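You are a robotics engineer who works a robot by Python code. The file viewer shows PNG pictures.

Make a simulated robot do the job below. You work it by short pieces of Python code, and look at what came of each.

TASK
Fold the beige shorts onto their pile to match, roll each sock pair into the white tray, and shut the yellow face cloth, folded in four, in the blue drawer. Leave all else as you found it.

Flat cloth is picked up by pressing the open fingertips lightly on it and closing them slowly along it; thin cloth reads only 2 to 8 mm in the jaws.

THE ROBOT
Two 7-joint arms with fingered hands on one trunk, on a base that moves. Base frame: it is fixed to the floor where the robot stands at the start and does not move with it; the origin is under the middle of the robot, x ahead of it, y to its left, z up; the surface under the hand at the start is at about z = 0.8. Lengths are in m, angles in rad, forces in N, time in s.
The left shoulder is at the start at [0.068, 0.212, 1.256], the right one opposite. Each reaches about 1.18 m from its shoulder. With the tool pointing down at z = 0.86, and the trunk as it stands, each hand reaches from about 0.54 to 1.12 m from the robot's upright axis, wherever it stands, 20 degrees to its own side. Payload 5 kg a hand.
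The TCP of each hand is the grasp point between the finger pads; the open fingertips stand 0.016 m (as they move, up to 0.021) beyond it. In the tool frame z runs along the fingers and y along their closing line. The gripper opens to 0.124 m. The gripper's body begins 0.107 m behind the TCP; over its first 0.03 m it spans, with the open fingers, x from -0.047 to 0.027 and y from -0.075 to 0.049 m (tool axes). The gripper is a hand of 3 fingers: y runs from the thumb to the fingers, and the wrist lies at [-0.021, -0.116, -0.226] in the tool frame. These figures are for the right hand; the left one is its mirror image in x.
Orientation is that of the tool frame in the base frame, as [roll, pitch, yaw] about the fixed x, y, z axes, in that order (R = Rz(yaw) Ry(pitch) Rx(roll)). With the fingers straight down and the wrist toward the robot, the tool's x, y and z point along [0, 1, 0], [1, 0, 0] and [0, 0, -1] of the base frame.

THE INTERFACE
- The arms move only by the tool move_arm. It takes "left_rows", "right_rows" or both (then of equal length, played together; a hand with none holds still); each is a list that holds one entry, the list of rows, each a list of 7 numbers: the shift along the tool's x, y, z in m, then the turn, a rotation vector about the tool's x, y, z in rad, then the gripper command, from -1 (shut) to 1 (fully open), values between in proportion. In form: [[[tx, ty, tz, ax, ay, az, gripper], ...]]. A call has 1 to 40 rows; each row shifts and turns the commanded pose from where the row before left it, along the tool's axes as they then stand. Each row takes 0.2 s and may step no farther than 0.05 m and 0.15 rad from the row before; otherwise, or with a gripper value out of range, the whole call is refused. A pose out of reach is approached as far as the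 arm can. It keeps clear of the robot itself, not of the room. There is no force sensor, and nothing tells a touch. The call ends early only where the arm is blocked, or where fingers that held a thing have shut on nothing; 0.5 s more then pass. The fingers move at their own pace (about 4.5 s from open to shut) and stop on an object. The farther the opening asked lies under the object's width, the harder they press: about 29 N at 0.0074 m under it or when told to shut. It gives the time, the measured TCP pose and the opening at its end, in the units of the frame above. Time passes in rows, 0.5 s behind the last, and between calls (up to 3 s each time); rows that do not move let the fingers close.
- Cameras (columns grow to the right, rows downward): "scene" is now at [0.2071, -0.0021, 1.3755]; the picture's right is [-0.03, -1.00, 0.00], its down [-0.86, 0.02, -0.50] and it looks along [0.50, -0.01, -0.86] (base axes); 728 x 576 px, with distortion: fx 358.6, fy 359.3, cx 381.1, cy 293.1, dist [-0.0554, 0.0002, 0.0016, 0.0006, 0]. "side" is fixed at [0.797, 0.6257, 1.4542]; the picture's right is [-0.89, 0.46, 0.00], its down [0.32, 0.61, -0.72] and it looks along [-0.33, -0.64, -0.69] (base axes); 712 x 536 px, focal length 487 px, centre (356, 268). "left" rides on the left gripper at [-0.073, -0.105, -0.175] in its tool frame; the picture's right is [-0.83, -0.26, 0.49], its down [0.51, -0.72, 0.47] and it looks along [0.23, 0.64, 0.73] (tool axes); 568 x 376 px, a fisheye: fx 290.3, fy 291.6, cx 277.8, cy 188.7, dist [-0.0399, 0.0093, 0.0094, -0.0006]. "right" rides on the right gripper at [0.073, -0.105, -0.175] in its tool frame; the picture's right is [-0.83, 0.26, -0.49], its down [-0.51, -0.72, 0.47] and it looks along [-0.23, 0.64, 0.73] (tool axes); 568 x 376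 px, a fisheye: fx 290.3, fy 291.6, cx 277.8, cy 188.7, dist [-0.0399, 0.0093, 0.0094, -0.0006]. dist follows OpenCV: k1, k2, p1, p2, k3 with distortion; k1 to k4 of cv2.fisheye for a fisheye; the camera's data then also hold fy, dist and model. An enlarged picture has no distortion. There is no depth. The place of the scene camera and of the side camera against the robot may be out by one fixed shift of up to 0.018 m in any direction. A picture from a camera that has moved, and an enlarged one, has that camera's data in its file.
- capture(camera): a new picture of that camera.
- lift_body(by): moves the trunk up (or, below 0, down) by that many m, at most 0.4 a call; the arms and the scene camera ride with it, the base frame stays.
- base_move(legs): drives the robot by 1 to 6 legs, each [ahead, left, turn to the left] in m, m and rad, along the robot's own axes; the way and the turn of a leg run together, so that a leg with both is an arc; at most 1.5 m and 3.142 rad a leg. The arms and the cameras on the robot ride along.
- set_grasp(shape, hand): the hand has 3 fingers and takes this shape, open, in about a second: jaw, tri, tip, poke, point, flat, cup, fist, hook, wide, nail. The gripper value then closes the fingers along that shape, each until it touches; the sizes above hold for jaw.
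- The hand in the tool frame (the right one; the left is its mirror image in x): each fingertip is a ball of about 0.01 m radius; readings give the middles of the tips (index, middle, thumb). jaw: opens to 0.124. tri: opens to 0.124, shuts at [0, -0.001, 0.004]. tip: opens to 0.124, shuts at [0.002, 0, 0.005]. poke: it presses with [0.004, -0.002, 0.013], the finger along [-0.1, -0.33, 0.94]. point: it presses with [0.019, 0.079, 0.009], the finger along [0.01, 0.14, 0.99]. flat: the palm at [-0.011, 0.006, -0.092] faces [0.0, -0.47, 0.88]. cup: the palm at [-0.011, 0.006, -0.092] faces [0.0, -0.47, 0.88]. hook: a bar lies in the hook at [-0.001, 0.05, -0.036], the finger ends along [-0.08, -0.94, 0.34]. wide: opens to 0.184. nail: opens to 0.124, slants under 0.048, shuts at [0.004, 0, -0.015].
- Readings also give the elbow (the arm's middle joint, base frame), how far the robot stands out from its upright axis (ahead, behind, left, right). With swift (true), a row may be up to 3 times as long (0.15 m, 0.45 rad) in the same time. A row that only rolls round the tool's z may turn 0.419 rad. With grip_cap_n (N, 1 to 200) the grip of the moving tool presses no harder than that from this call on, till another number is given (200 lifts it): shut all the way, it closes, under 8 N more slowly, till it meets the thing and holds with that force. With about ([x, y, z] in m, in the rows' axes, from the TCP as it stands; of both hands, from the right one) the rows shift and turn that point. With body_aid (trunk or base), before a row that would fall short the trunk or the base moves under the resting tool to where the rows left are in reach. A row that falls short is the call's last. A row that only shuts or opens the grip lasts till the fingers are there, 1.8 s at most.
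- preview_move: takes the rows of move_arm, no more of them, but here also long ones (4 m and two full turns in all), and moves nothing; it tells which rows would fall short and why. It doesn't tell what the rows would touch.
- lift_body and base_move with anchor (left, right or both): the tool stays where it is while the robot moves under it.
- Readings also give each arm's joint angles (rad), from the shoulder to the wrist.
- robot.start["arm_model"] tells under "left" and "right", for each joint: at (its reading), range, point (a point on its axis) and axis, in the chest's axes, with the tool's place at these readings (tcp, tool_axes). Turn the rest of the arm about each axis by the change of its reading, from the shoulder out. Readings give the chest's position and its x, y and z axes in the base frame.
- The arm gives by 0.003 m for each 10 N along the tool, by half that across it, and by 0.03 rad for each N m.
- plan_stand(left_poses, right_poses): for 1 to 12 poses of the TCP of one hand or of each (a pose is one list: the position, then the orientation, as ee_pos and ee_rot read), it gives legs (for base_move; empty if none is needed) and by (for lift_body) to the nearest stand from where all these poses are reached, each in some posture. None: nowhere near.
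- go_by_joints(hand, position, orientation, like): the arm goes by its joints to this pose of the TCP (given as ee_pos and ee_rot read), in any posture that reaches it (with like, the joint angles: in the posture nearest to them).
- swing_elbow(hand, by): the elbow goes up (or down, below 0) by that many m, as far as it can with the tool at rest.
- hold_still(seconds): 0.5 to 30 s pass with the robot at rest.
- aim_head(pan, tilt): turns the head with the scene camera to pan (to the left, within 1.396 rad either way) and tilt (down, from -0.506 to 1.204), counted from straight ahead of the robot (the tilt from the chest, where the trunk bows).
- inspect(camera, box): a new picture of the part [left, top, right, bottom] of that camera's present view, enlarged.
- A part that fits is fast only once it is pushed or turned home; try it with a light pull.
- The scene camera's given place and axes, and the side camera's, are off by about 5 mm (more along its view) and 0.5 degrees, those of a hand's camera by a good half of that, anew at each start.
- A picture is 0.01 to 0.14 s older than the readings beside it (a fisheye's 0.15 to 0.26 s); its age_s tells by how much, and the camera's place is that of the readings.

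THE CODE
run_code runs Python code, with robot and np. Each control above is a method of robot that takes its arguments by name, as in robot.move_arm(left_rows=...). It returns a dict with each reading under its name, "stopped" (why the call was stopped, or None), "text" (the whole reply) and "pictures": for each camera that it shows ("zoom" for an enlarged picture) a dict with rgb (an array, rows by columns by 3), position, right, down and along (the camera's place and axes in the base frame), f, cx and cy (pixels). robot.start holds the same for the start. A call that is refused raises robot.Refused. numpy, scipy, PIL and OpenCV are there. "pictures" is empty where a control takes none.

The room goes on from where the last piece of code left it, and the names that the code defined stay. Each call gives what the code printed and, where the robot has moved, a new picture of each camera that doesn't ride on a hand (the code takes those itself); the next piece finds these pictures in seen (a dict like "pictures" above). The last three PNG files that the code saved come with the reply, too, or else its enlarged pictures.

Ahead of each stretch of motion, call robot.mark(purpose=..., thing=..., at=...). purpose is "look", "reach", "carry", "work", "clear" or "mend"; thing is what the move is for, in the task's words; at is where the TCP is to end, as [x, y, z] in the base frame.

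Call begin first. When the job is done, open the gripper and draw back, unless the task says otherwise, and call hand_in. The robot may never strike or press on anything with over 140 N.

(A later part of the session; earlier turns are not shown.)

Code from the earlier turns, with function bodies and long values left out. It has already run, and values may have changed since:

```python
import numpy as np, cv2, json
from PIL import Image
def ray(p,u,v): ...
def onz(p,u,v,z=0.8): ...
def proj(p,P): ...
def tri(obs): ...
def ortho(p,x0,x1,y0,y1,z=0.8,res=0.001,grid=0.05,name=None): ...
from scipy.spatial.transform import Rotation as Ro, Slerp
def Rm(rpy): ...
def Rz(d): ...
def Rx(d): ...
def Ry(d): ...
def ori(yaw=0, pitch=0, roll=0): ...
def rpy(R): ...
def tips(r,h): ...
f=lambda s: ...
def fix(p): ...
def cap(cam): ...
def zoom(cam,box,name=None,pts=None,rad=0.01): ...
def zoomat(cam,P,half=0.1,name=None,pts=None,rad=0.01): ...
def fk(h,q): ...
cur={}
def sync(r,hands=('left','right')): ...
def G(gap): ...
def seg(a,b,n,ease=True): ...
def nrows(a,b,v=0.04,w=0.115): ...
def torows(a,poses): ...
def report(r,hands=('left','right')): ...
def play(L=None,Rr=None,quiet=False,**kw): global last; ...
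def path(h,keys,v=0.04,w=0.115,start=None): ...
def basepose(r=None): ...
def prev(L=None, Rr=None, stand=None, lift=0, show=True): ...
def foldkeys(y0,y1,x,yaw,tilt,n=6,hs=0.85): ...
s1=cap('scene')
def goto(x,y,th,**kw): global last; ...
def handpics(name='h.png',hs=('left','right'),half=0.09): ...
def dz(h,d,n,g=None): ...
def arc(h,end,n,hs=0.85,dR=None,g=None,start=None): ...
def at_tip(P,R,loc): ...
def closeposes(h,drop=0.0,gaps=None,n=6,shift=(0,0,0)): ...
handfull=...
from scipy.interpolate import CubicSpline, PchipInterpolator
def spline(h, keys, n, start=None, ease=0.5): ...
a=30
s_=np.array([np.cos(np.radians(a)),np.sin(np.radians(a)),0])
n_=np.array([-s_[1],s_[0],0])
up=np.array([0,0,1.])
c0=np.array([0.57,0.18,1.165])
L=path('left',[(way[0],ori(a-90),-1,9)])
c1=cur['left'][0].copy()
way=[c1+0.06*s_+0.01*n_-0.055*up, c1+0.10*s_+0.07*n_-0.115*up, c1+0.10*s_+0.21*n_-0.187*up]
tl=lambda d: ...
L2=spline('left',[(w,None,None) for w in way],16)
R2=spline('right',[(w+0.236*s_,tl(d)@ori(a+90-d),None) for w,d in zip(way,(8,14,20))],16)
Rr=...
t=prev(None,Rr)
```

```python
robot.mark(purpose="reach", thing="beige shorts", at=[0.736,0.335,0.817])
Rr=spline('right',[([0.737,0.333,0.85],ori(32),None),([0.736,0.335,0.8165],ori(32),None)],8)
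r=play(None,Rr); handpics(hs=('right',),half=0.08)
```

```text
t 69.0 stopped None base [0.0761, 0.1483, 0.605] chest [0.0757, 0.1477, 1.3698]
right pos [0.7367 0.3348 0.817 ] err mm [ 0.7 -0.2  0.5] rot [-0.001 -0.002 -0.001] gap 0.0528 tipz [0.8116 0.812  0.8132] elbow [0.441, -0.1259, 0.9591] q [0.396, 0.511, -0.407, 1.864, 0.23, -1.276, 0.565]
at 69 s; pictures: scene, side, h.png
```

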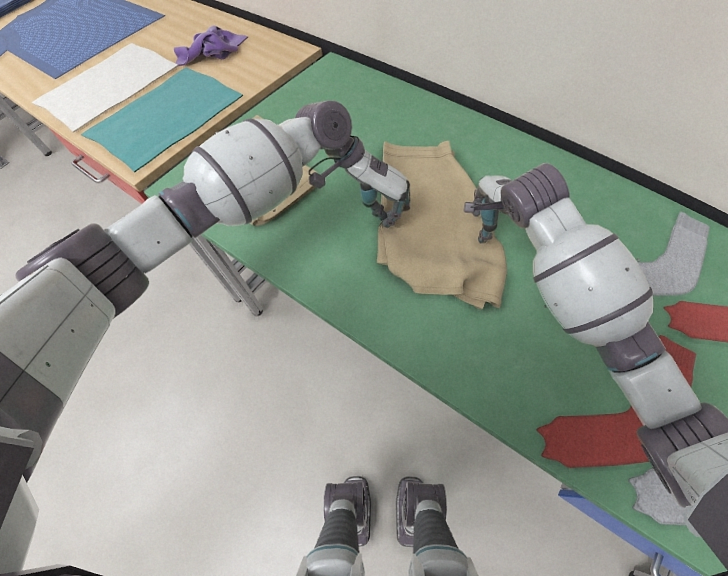

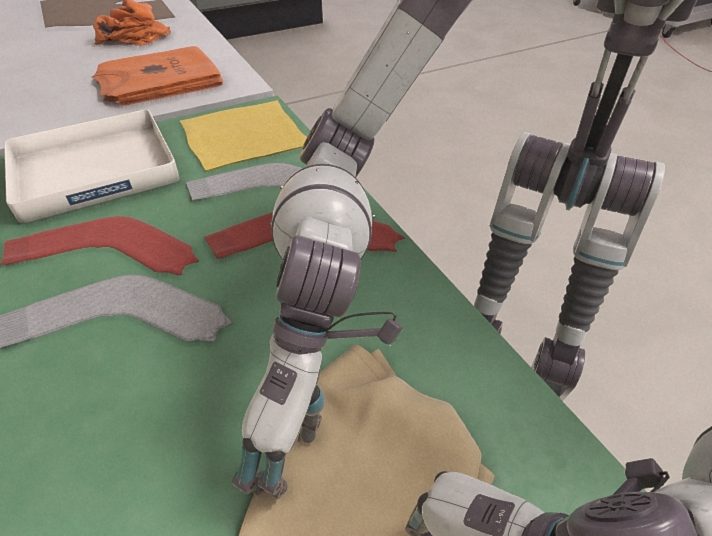

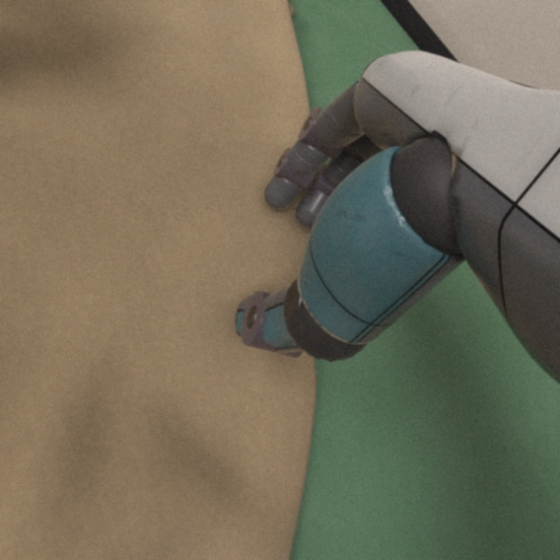

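```python
Rr=dz('right',-0.002,1)
cur_save=cur['right']; cur['right']=Rr[-1]; Rr=Rr+closeposes('right',0.0015,n=8); cur['right']=cur_save
r=play(None,Rr); handpics(half=0.08); zoom('side',[200,380,380,520],'z1.png');
```

```text
t 71.5 stopped None base [0.0762, 0.1483, 0.605] chest [0.0756, 0.1478, 1.3697]
right pos [0.7373 0.3357 0.8162] err mm [1.3 0.7 3.2] rot [ 0.003 -0.008 -0.001] gap 0.0152 tipz [0.8122 0.8128 0.8167] elbow [0.44, -0.126, 0.958] q [0.394, 0.51, -0.407, 1.862, 0.225, -1.269, 0.567]
at 72 s; pictures: scene, side, h.png, z1.png
```

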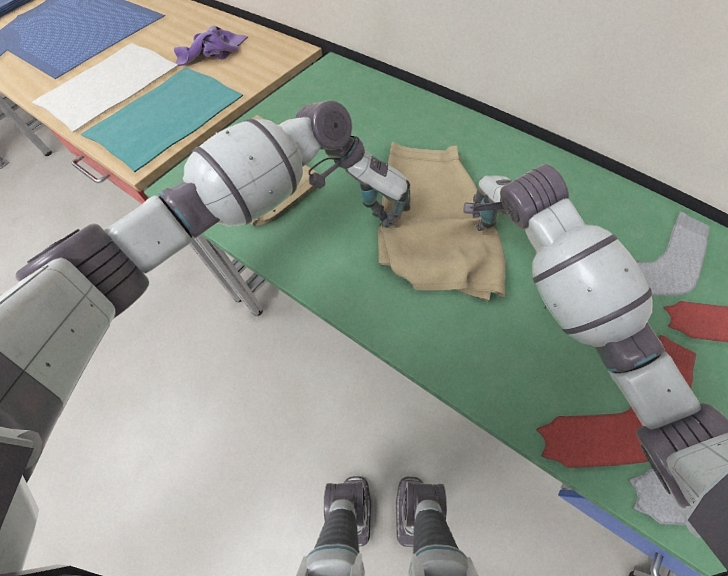

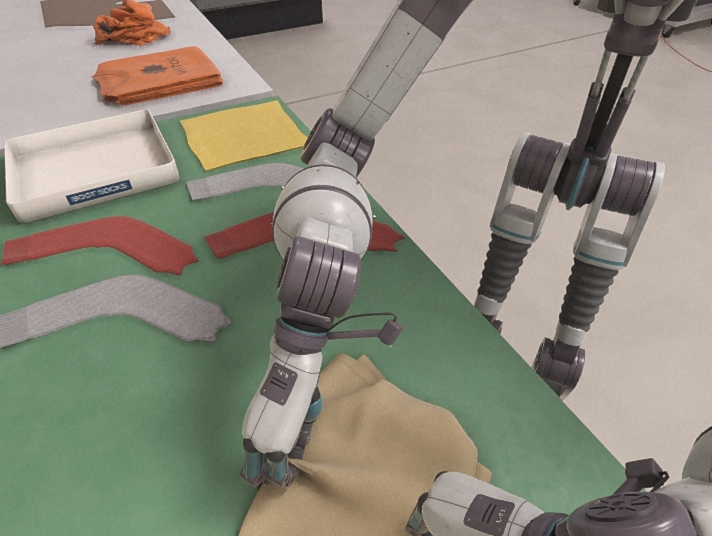

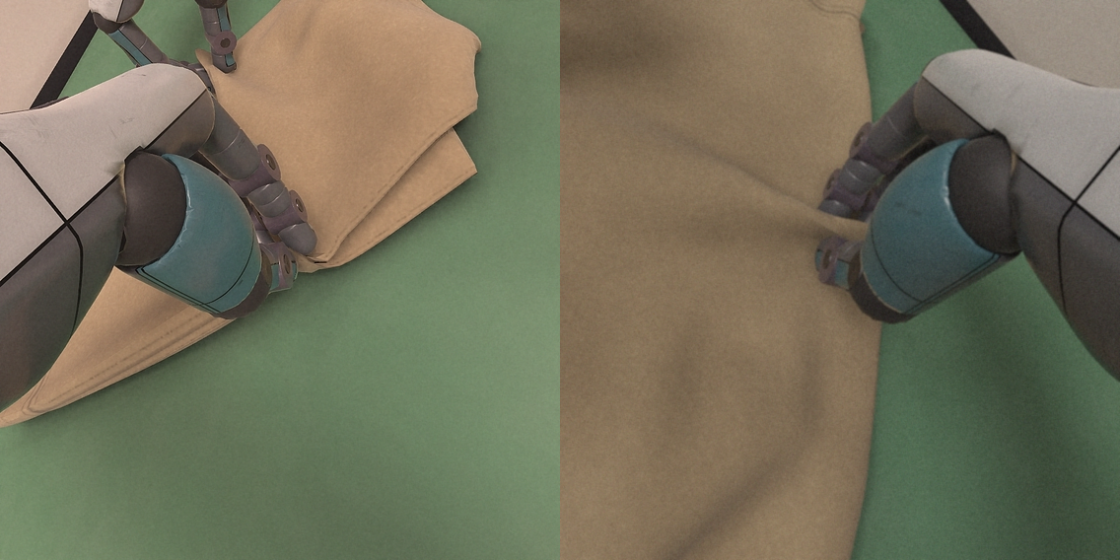

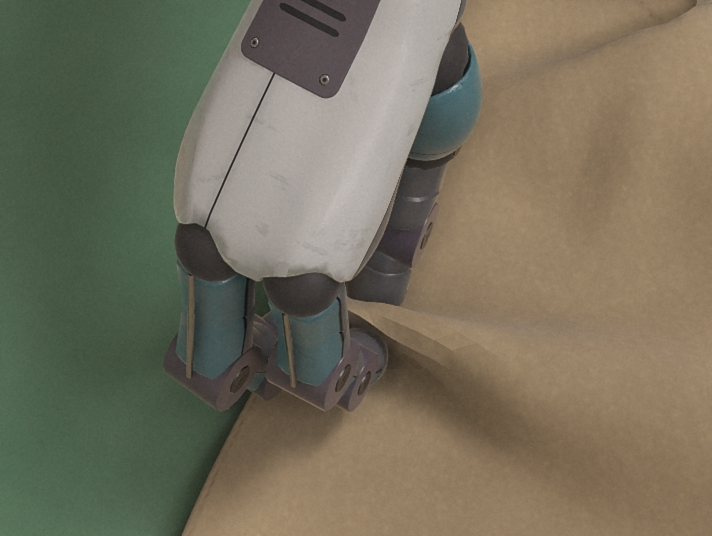

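```python
robot.mark(purpose="work", thing="beige shorts", at=[0.66,0.6,1.16])
def rel(x,y,z,b=None):
    b=basepose() if b is None else b
    return Rz(np.degrees(b[2]))@np.array([x,y,z])+[b[0],b[1],0]
hd=np.degrees(basepose()[2])
pl_=rel(0.74,0.075,1.16); pr_=rel(0.74,-0.16,1.16); print(pl_,pr_)
L=spline('left',[([0.612,0.532,1.0],None,None),(pl_,ori(hd-80),None)],18)
Rr=spline('right',[([0.739,0.336,1.0],None,None),(pr_,ori(hd+5),None)],18)
t=prev(L,Rr)
print(prev([([0.74,1.03,1.16],ori(-80)),([0.70,1.03,1.08],ori(-80)),([0.46,1.03,0.86],ori(-80))],[([0.74,0.795,1.16],ori(5)),([0.70,0.795,1.08],ori(5)),([0.46,0.795,0.86],ori(5,25))],(-0.08,0.95,0),show=False))
if t.startswith('every'):
    r=play(L,Rr); handfull()
```

```text
[0.6422 0.6309 1.16  ] [0.7759 0.4376 1.16  ]
every row is in reach
every row is in reach
t 75.8 stopped None base [0.0761, 0.1483, 0.605] chest [0.0766, 0.1481, 1.3697]
left pos [0.6417 0.6318 1.1594] err mm [-0.5  0.9 -0.6] rot [ 0.001 -0.002  0.   ] gap 0.0 tipz [1.1549 1.155  1.1578] elbow [0.161, 0.7532, 1.2299] q [1.365, 0.576, -0.916, 1.503, 1.571, -1.429, -0.606]
right pos [0.7759 0.4388 1.1591] err mm [ 0.   1.2 -0.9] rot [-0.003 -0.004 -0.002] gap 0.0096 tipz [1.1539 1.1557 1.158 ] elbow [0.598, 0.0399, 1.084] q [0.993, 0.403, -0.412, 1.864, 0.492, -1.812, 0.447]
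at 76 s; pictures: scene, side, h.png
```

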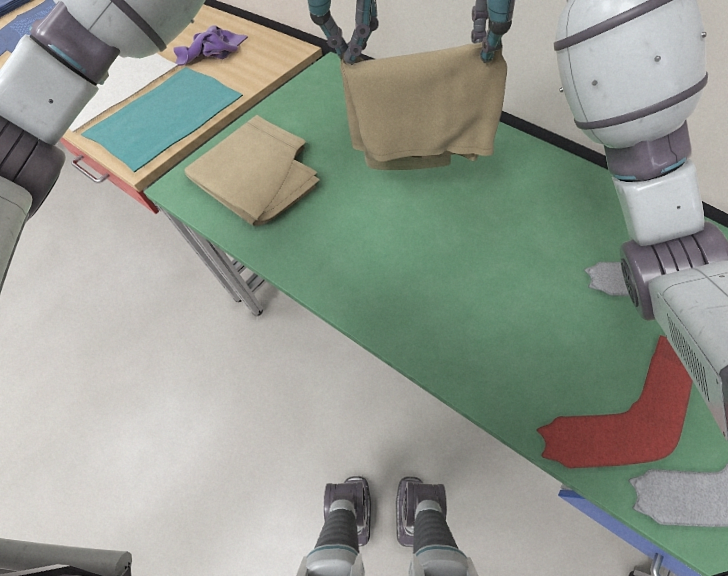

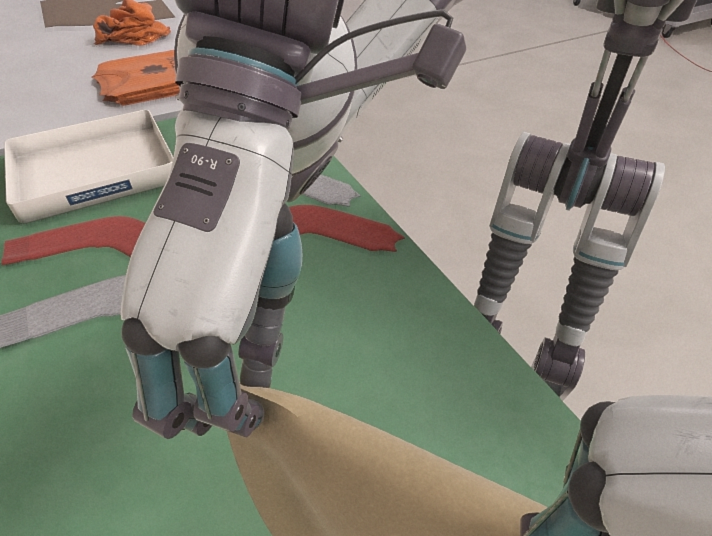

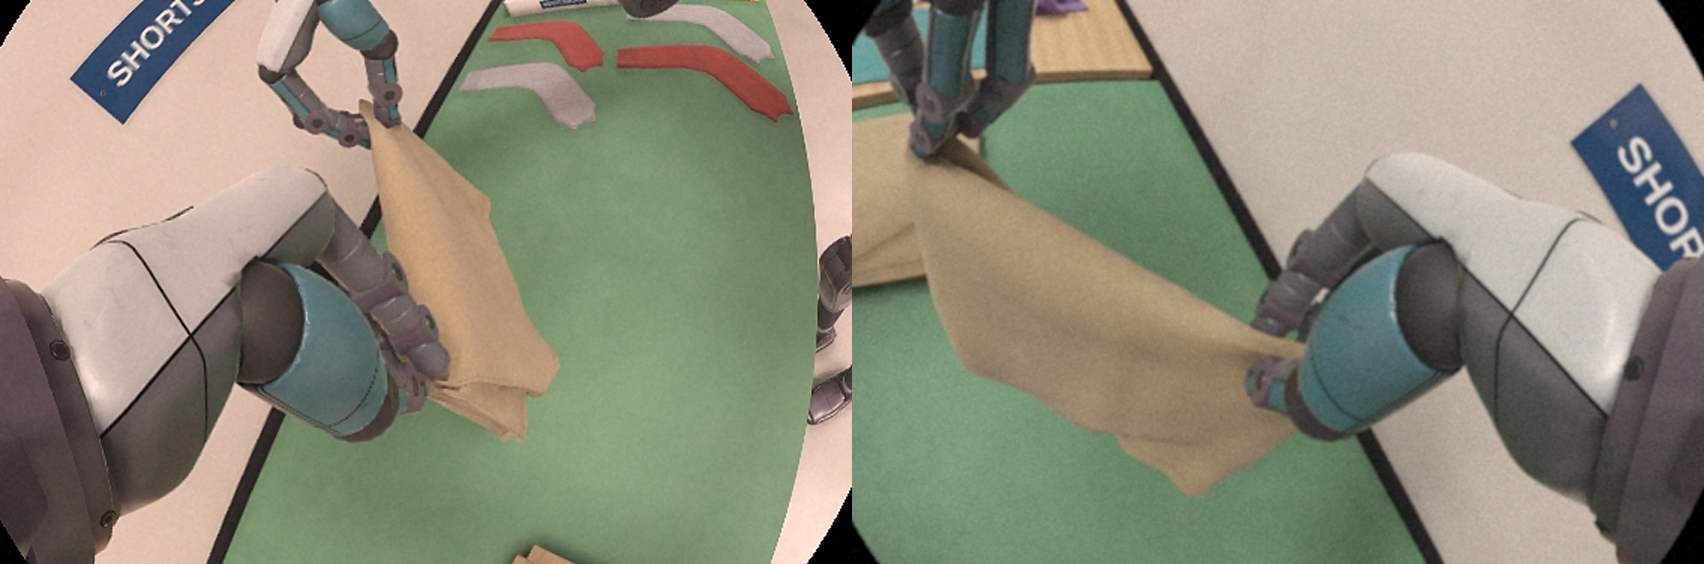

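```python
s3=zoom('scene',[325,35,520,190],'z1.png')
zl=zoom('left',[230,120,420,320],'z2.png')
zr=zoom('right',[20,80,330,360],'z3.png')
def vplane(p,A,B,z0,z1,res=0.0006,m=0.06,off=0):
    A=np.array(A,float);B=np.array(B,float); e=(B-A);e[2]=0; Ln=np.linalg.norm(e); e/=Ln; nn=np.array([-e[1],e[0],0])
    us=np.arange(-m,Ln+m,res); zs=np.arange(z1,z0,-res); U,Zz=np.meshgrid(us,zs)
    P=A*[1,1,0]+off*nn+U.ravel()[:,None]*e+Zz.ravel()[:,None]*[0,0,1]
    uv=proj(p,P).reshape(U.shape+(2,)).astype(np.float32)
    im=cv2.remap(np.ascontiguousarray(p['rgb']),uv[...,0],uv[...,1],cv2.INTER_CUBIC)
    for z in np.arange(np.ceil(z0/0.05)*0.05,z1,0.05):
        r=int((z1-z)/res); cv2.line(im,(0,r),(im.shape[1],r),(255,255,255),1); cv2.putText(im,f'{z:.2f}',(2,r-3),0,0.4,(0,0,160),1)
    return im
Image.fromarray(vplane(s3,cur['left'][0],cur['right'][0],0.82,1.2)).save('z3.png')
```

```text
at 78 s; pictures: z1.png, z2.png, z3.png
```

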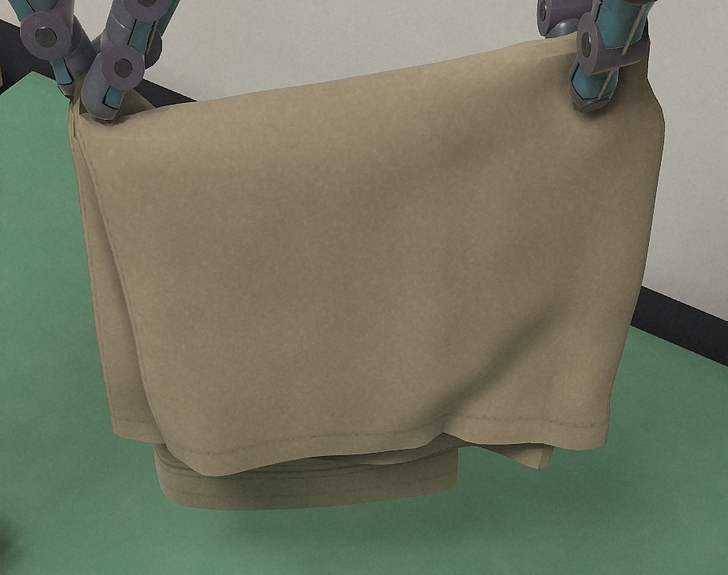

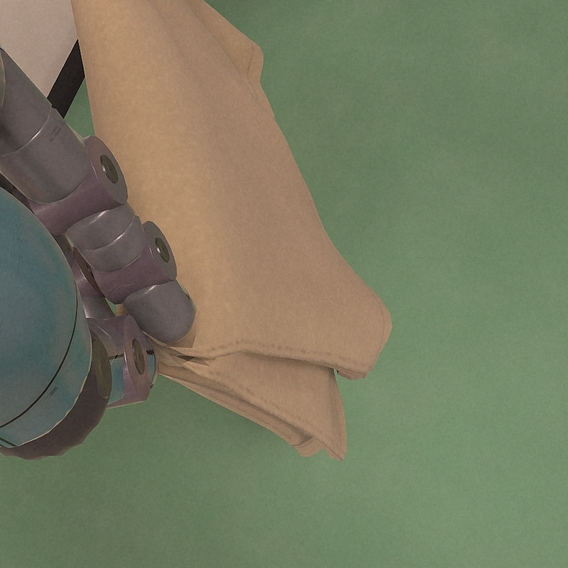

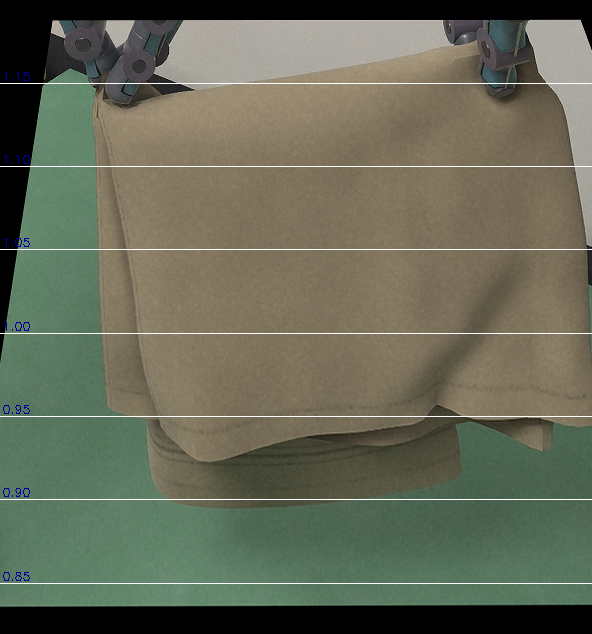

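```python
robot.mark(purpose="carry", thing="beige shorts", at=[0.66,1.03,1.16])
def keepsync():
    pass
oldb=basepose(); oldc={h:[cur[h][0].copy(),cur[h][1].copy(),cur[h][2]] for h in cur}
r=goto(-0.07,0.955,0.0)
handfull()
```

```text
t 85.5 stopped None base [-0.0698, 0.9555, -0.001] chest [-0.0719, 0.9552, 1.3697]
left pos [0.6678 1.0325 1.1592] err mm [0. 0. 0.] rot [0. 0. 0.] gap 0.0 tipz [1.1547 1.1548 1.1576] elbow [0.34, 1.4061, 1.23] q [1.365, 0.576, -0.916, 1.503, 1.569, -1.429, -0.606]
right pos [0.6693 0.7973 1.1586] err mm [0. 0. 0.] rot [0. 0. 0.] gap 0.0088 tipz [1.1534 1.1538 1.1575] elbow [0.295, 0.5701, 1.084] q [0.993, 0.405, -0.412, 1.864, 0.494, -1.808, 0.445]
at 86 s; pictures: scene, side, h.png
```

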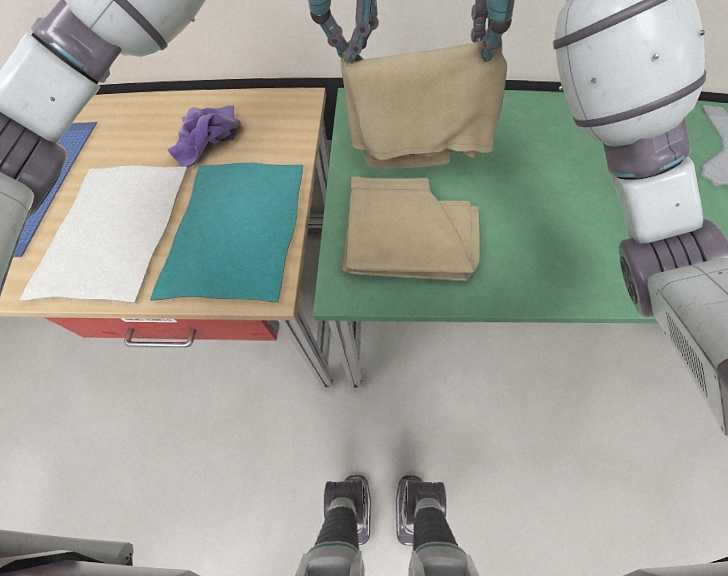

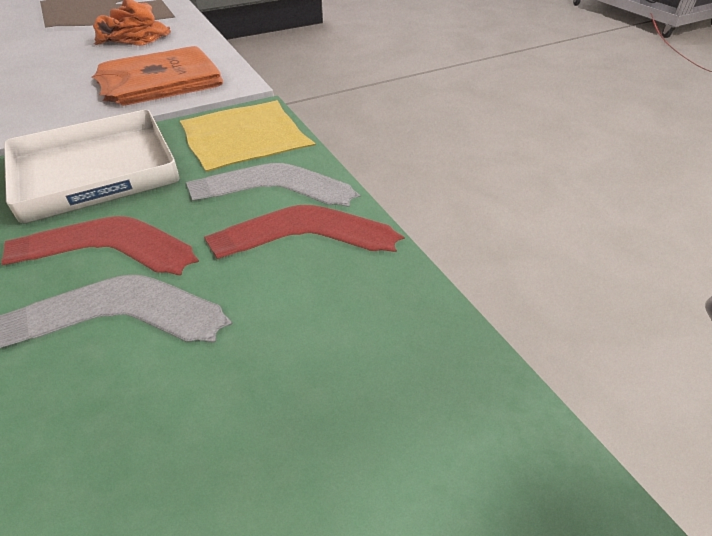

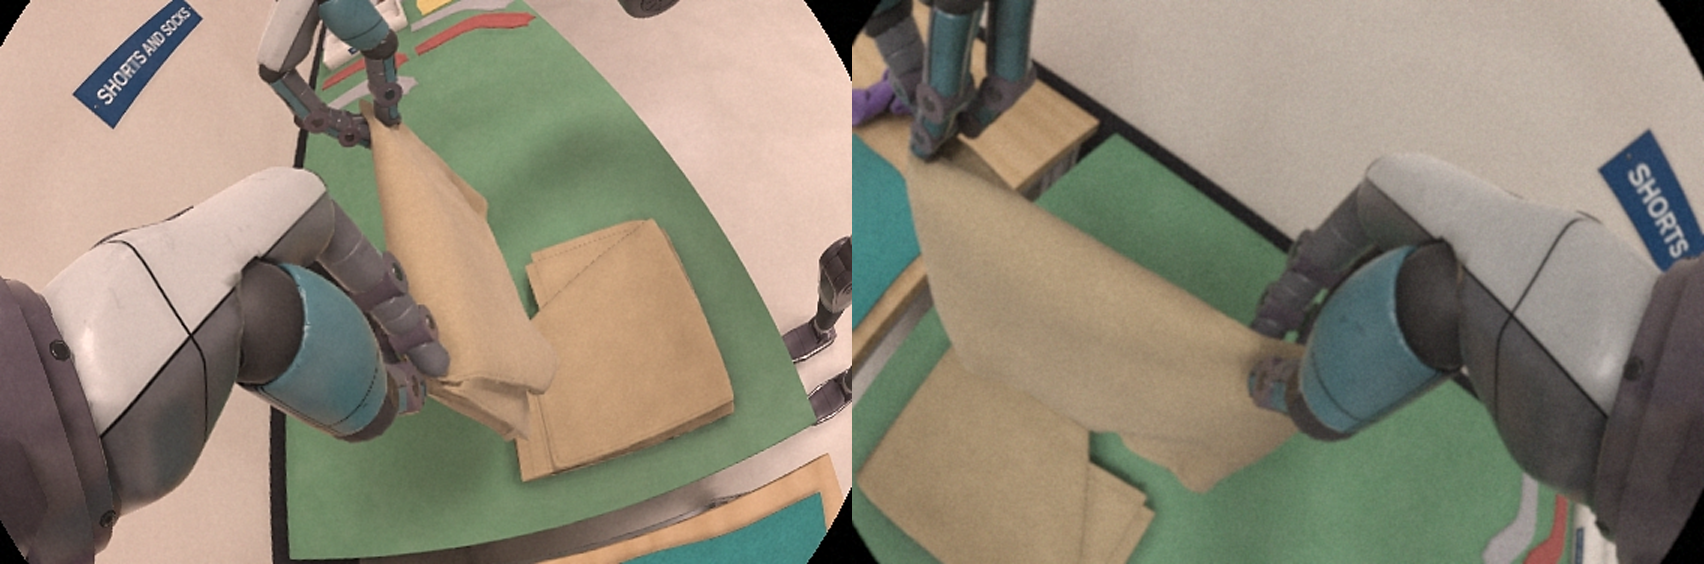

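```python
sp=zoom('scene',[325,160,500,295],'z1.png'); pl=cap('left'); pr=cap('right')
Image.fromarray(np.hstack([ortho(p,0.40,0.78,0.68,1.1,z=0.828,res=0.0007) for p in (sp,pl,pr)])).save('o.png')
s3=zoom('scene',[325,35,520,190])
Image.fromarray(vplane(s3,cur['left'][0],cur['right'][0],0.82,1.2,m=0.08)).save('z3.png')
```

```text
at 86 s; pictures: z1.png, o.png, z3.png
```

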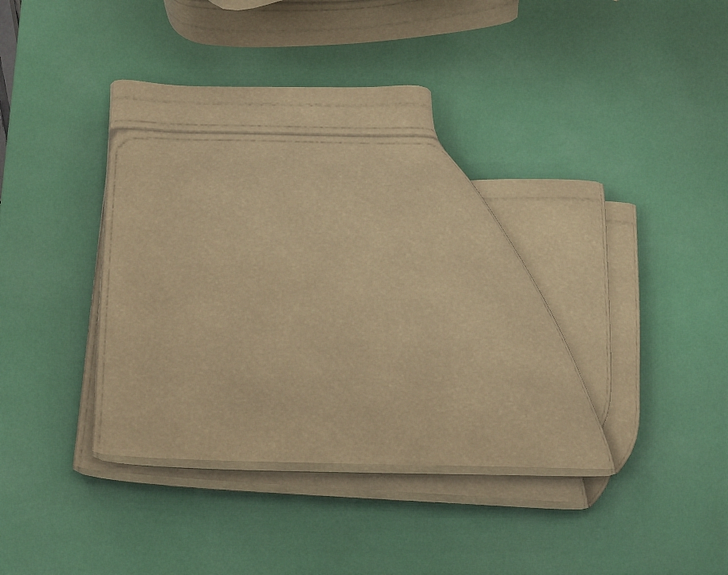

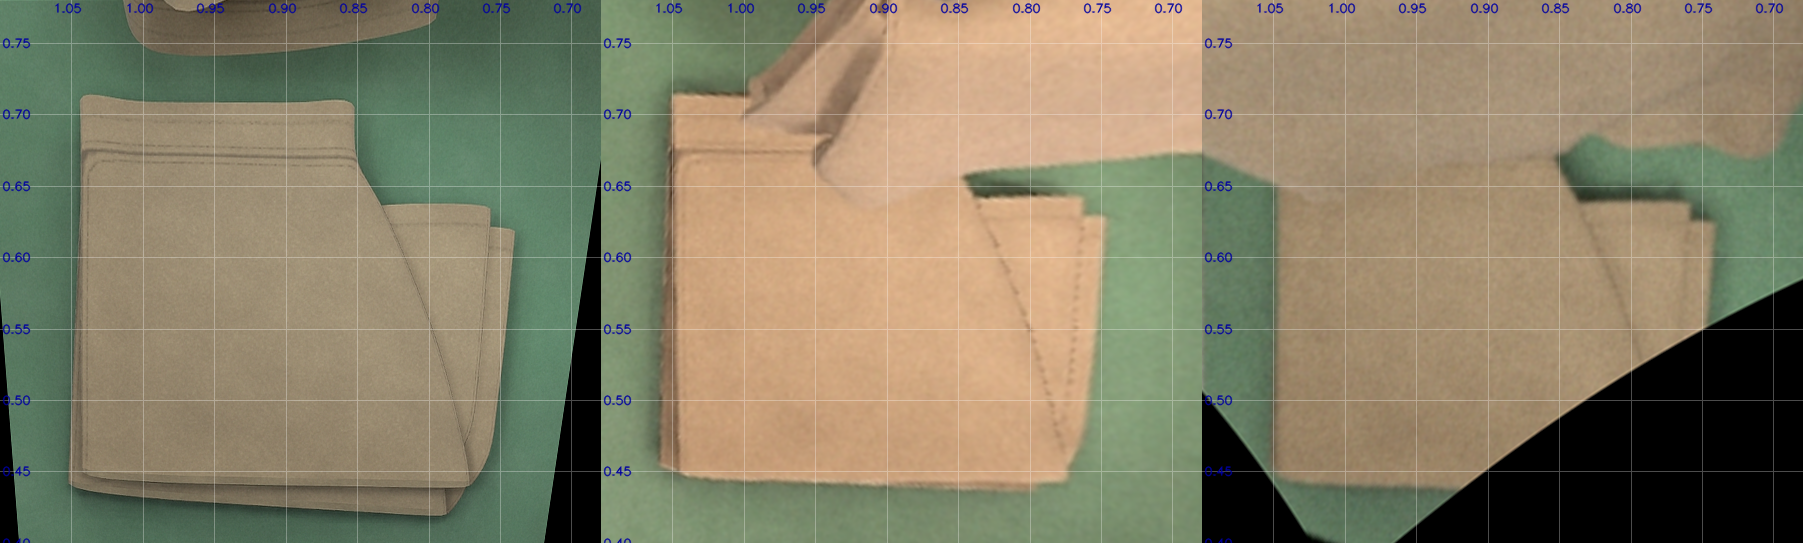

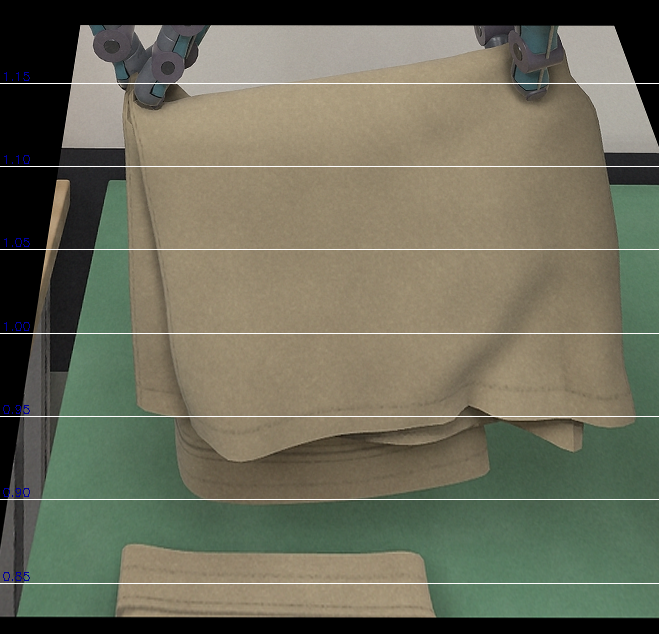

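```python
robot.mark(purpose="carry", thing="beige shorts", at=[0.452,1.043,0.853])
kl=[([0.718,1.044,1.118],ori(-80),None),([0.665,1.044,1.063],None,None),([0.565,1.044,0.968],None,None),([0.485,1.044,0.89],None,None)]
kr=[([0.720,0.808,1.103],ori(5),None),([0.668,0.808,1.048],None,None),([0.572,0.808,0.957],ori(3,10),None),([0.497,0.808,0.885],ori(0,20),None)]
L=spline('left',kl[:1],5); Rr=spline('right',kr[:1],5)
L+=spline('left',kl[1:],18,start=L[-1]); Rr+=spline('right',kr[1:],18,start=Rr[-1])
t=prev(L,Rr)
if t.startswith('every'):
    r=play(L,Rr); sp=zoom('scene',[300,130,540,310],'z1.png'); handfull()
```

```text
every row is in reach
t 91.4 stopped None base [-0.0698, 0.9557, -0.001] chest [-0.0714, 0.956, 1.3699]
left pos [0.4851 1.0441 0.8896] err mm [ 0.1  0.1 -0.4] rot [ 0.    -0.004  0.001] gap 0.0 tipz [0.8851 0.8853 0.888 ] elbow [0.1889, 1.492, 1.1079] q [0.881, 0.803, -1.009, 1.902, 1.323, -1.065, -0.562]
right pos [0.4968 0.8085 0.8845] err mm [-0.2  0.5 -0.5] rot [-0.002  0.003  0.004] gap 0.0088 tipz [0.8848 0.8851 0.8814] elbow [-0.0249, 0.522, 0.942] q [0.166, 0.518, -0.469, 2.211, -0.161, -1.133, 0.738]
at 92 s; pictures: scene, side, z1.png, h.png
```

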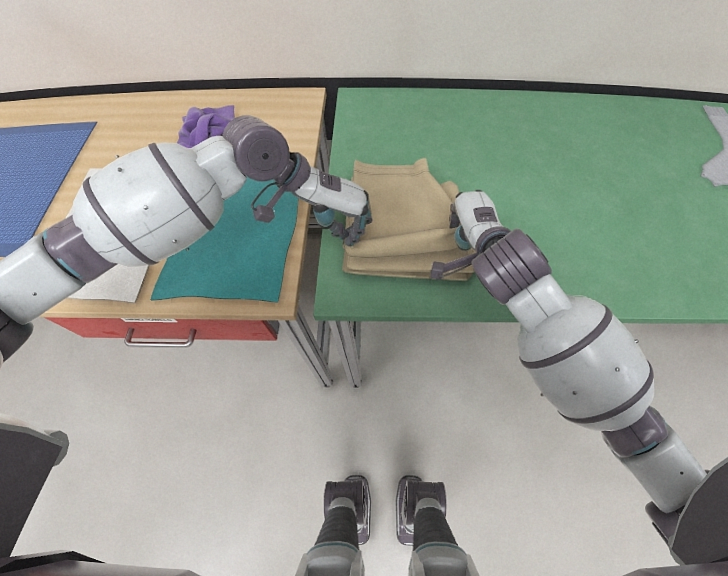

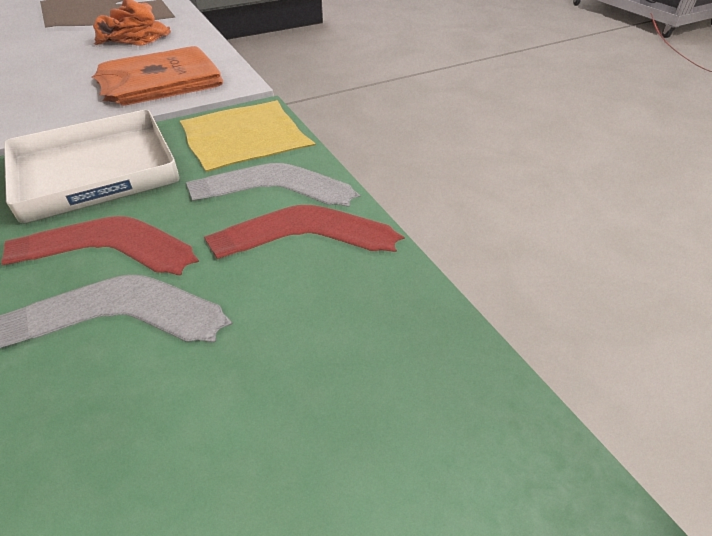

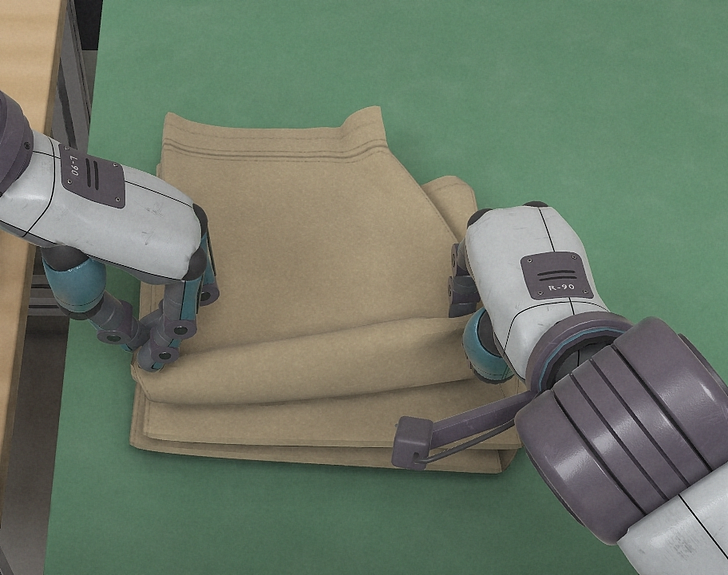

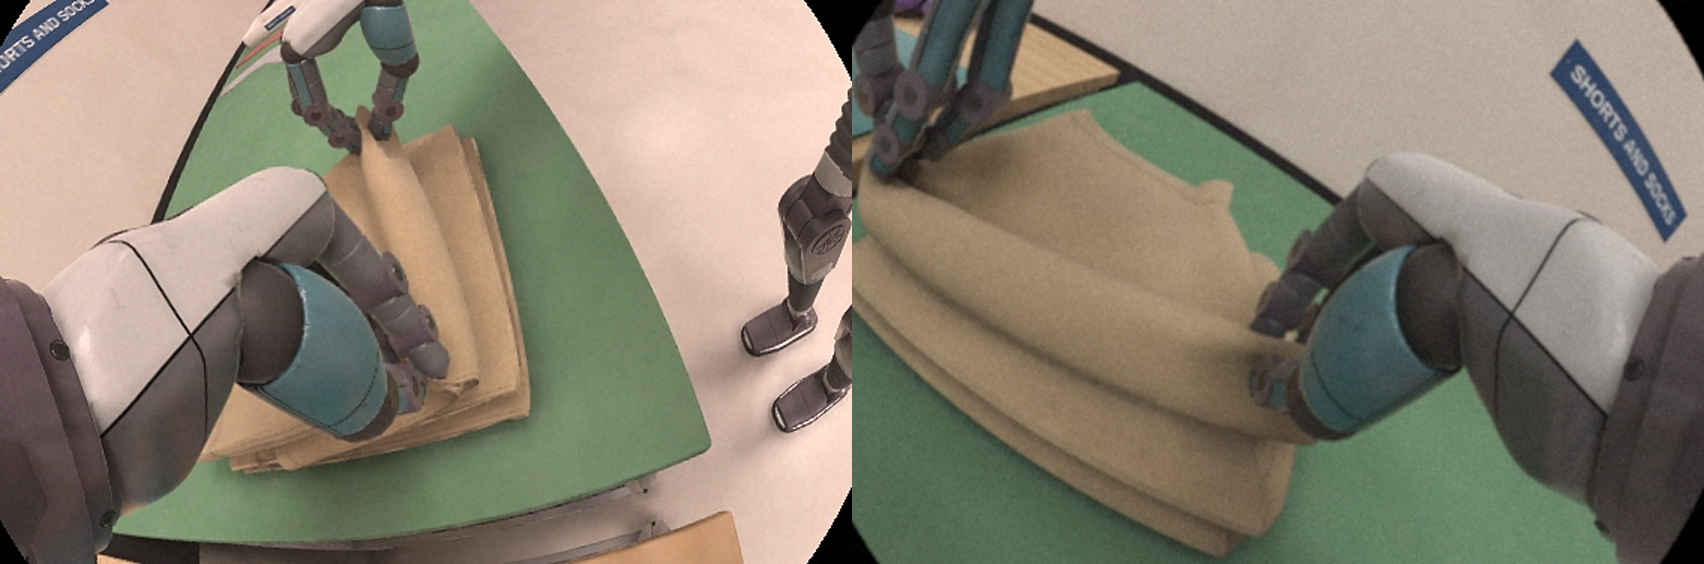

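```python
pl=cap('left'); pr=cap('right')
Image.fromarray(np.hstack([ortho(p,0.40,0.80,0.68,1.1,z=0.84,res=0.0007) for p in (sp,pl,pr)])).save('o.png')
zoomat('left',[0.6,1.04,0.84],0.16,'z1.png');
```

```text
at 92 s; pictures: o.png, z1.png
```

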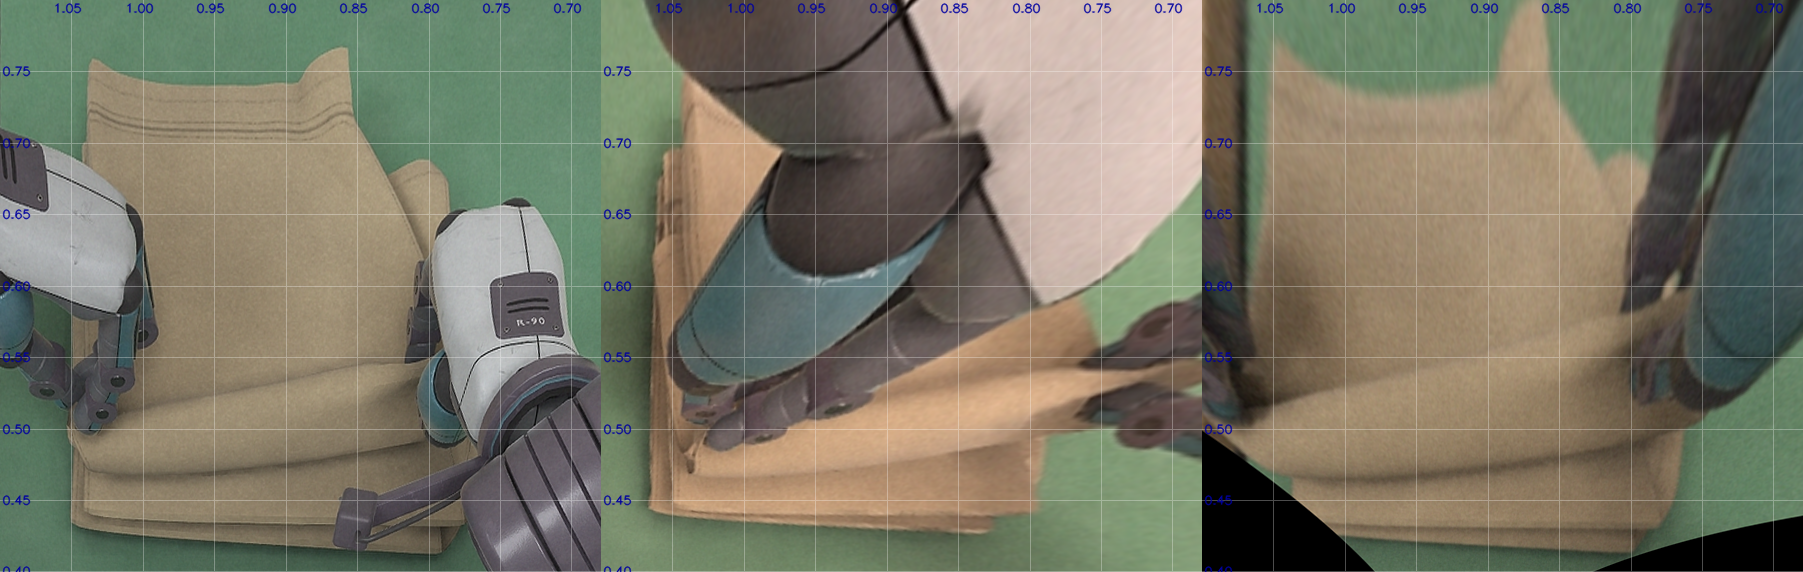

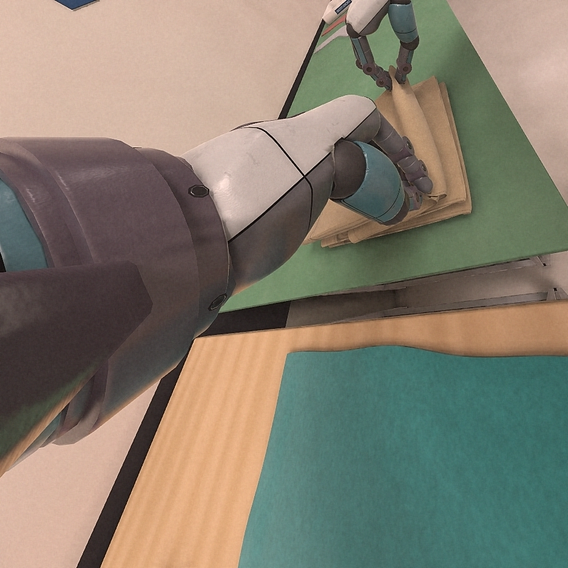

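```python
L=path('left',[([0.455,1.044,0.863],None,None,5)]); Rr=path('right',[([0.463,0.808,0.858],ori(0,28),None,5)])
t=prev(L,Rr)
if t.startswith('every'):
    r=play(L,Rr); sp=zoom('scene',[300,130,540,310],'z1.png'); pl=cap('left')
    Image.fromarray(np.hstack([ortho(p,0.38,0.80,0.68,1.1,z=0.84,res=0.0007) for p in (sp,pl)])).save('o.png'); handpics()
```

```text
every row is in reach
t 92.9 stopped None base [-0.0698, 0.9557, -0.001] chest [-0.0726, 0.956, 1.3703]
left pos [0.4547 1.0444 0.8639] err mm [-0.3  0.4  0.9] rot [ 0.001 -0.005  0.001] gap 0.0 tipz [0.8594 0.8596 0.8623] elbow [0.1679, 1.5001, 1.1011] q [0.822, 0.827, -1.023, 1.944, 1.274, -1.018, -0.548]
right pos [0.4627 0.8084 0.8581] err mm [-0.3  0.4  0.1] rot [-0.     0.     0.003] gap 0.0088 tipz [0.8608 0.861  0.8543] elbow [-0.098, 0.526, 0.9419] q [-0.01, 0.506, -0.457, 2.211, -0.417, -0.915, 0.86]
at 93 s; pictures: scene, side, z1.png, o.png, h.png
```

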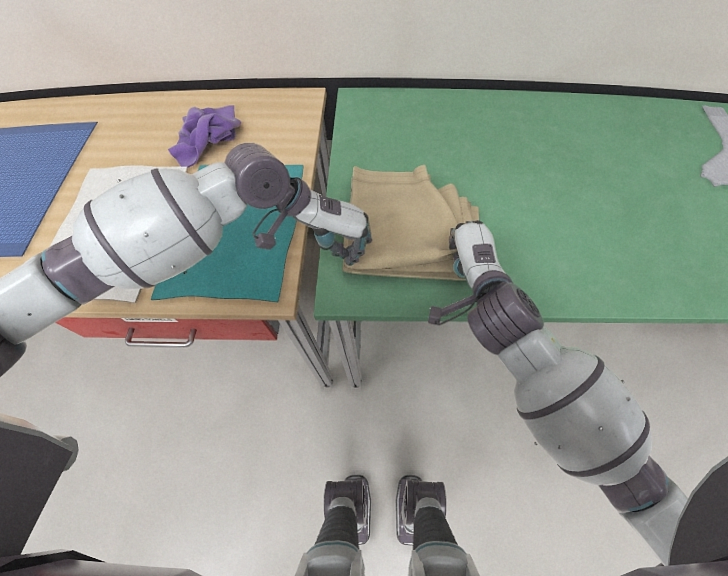

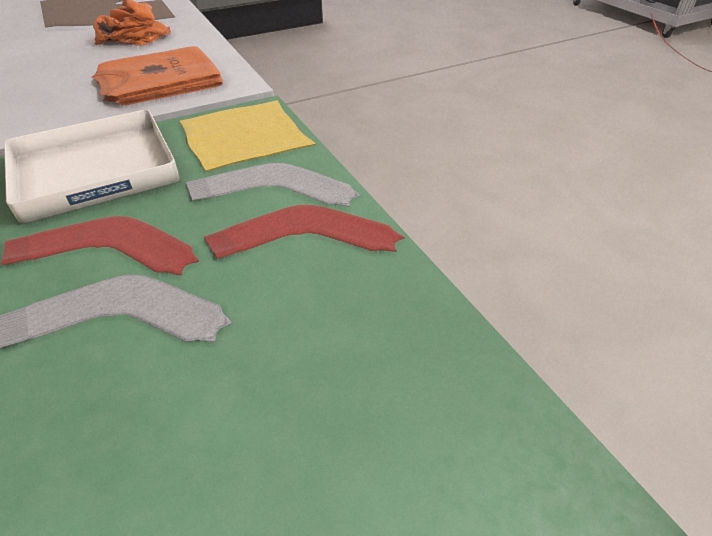

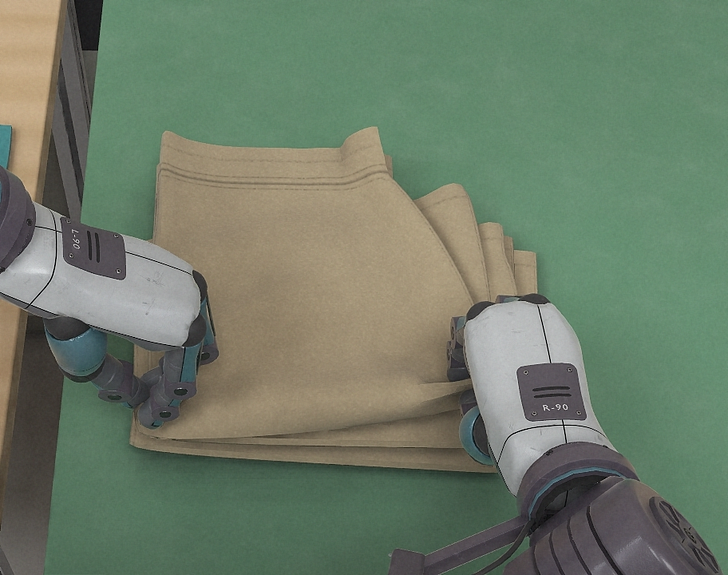

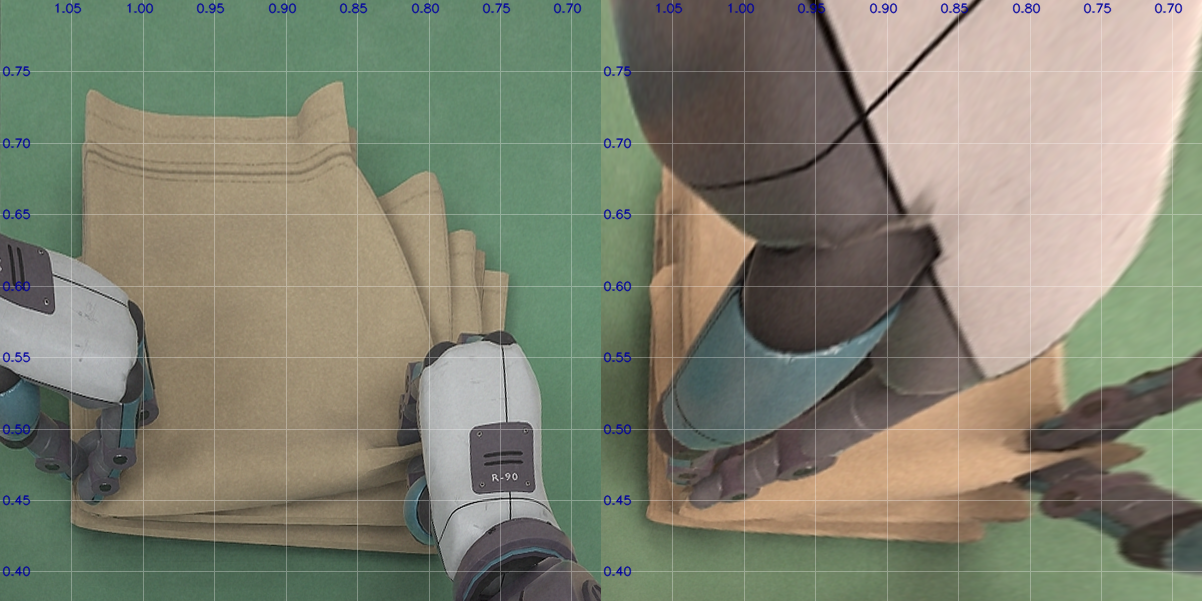

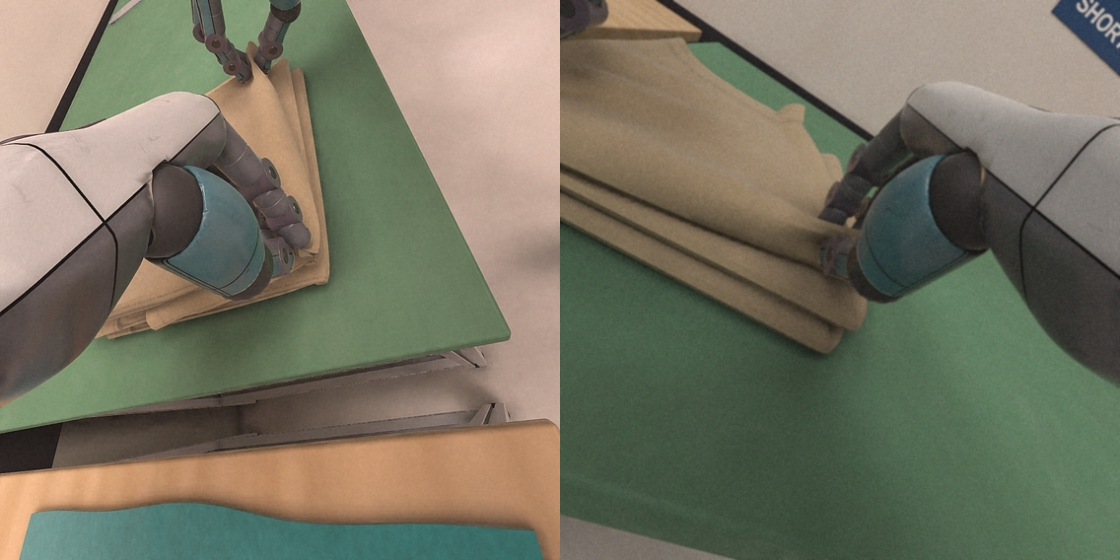

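```python
robot.mark(purpose="clear", thing="beige shorts", at=[0.47,1.05,0.99])
g=G(0.04)
L=path('left',[([0.455,1.044,0.863],None,-1,2),([0.455,1.044,0.866],None,g,7)])
Rr=path('right',[([0.455,0.808,0.857],None,-1,2),([0.450,0.808,0.862],None,g,7)])
L+=spline('left',[([0.455,1.05,0.92],None,g),([0.53,1.17,1.0],ori(-55),G(0.045))],10,start=L[-1])
Rr+=spline('right',[([0.425,0.805,0.915],ori(0,20),g),([0.62,0.66,1.0],ori(0),G(0.045))],10,start=Rr[-1])
t=prev(L,Rr)
if t.startswith('every'):
    r=play(L,Rr); sp=zoom('scene',[315,145,510,300],'z1.png')
    zk=zoom('side',[0,150,420,400])
    Image.fromarray(np.hstack([ortho(zk,0.33,1.13,-0.45,0.12,z=0.802,res=0.0009),ortho(s1,0.33,1.13,-0.45,0.12,z=0.802,res=0.0009)])).save('o.png')
    handfull()
```

```text
every row is in reach
t 98.5 stopped None base [-0.0698, 0.9557, -0.001] chest [-0.0726, 0.956, 1.3703]
left pos [0.5299 1.1701 0.9992] err mm [-0.1  0.1 -0.8] rot [-0.002  0.005 -0.004] gap 0.0444 tipz [0.9938 0.9936 0.9945] elbow [0.1459, 1.563, 1.181] q [0.916, 1.021, -0.848, 1.981, 1.325, -1.066, -0.209]
right pos [0.6204 0.66   0.9994] err mm [ 0.4  0.  -0.6] rot [ 0.002 -0.004  0.003] gap 0.0448 tipz [0.9945 0.9955 0.9965] elbow [0.1449, 0.4721, 1.0241] q [0.611, 0.628, -0.274, 1.93, 0.52, -1.51, 0.426]
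at 99 s; pictures: scene, side, z1.png, o.png, h.png
```

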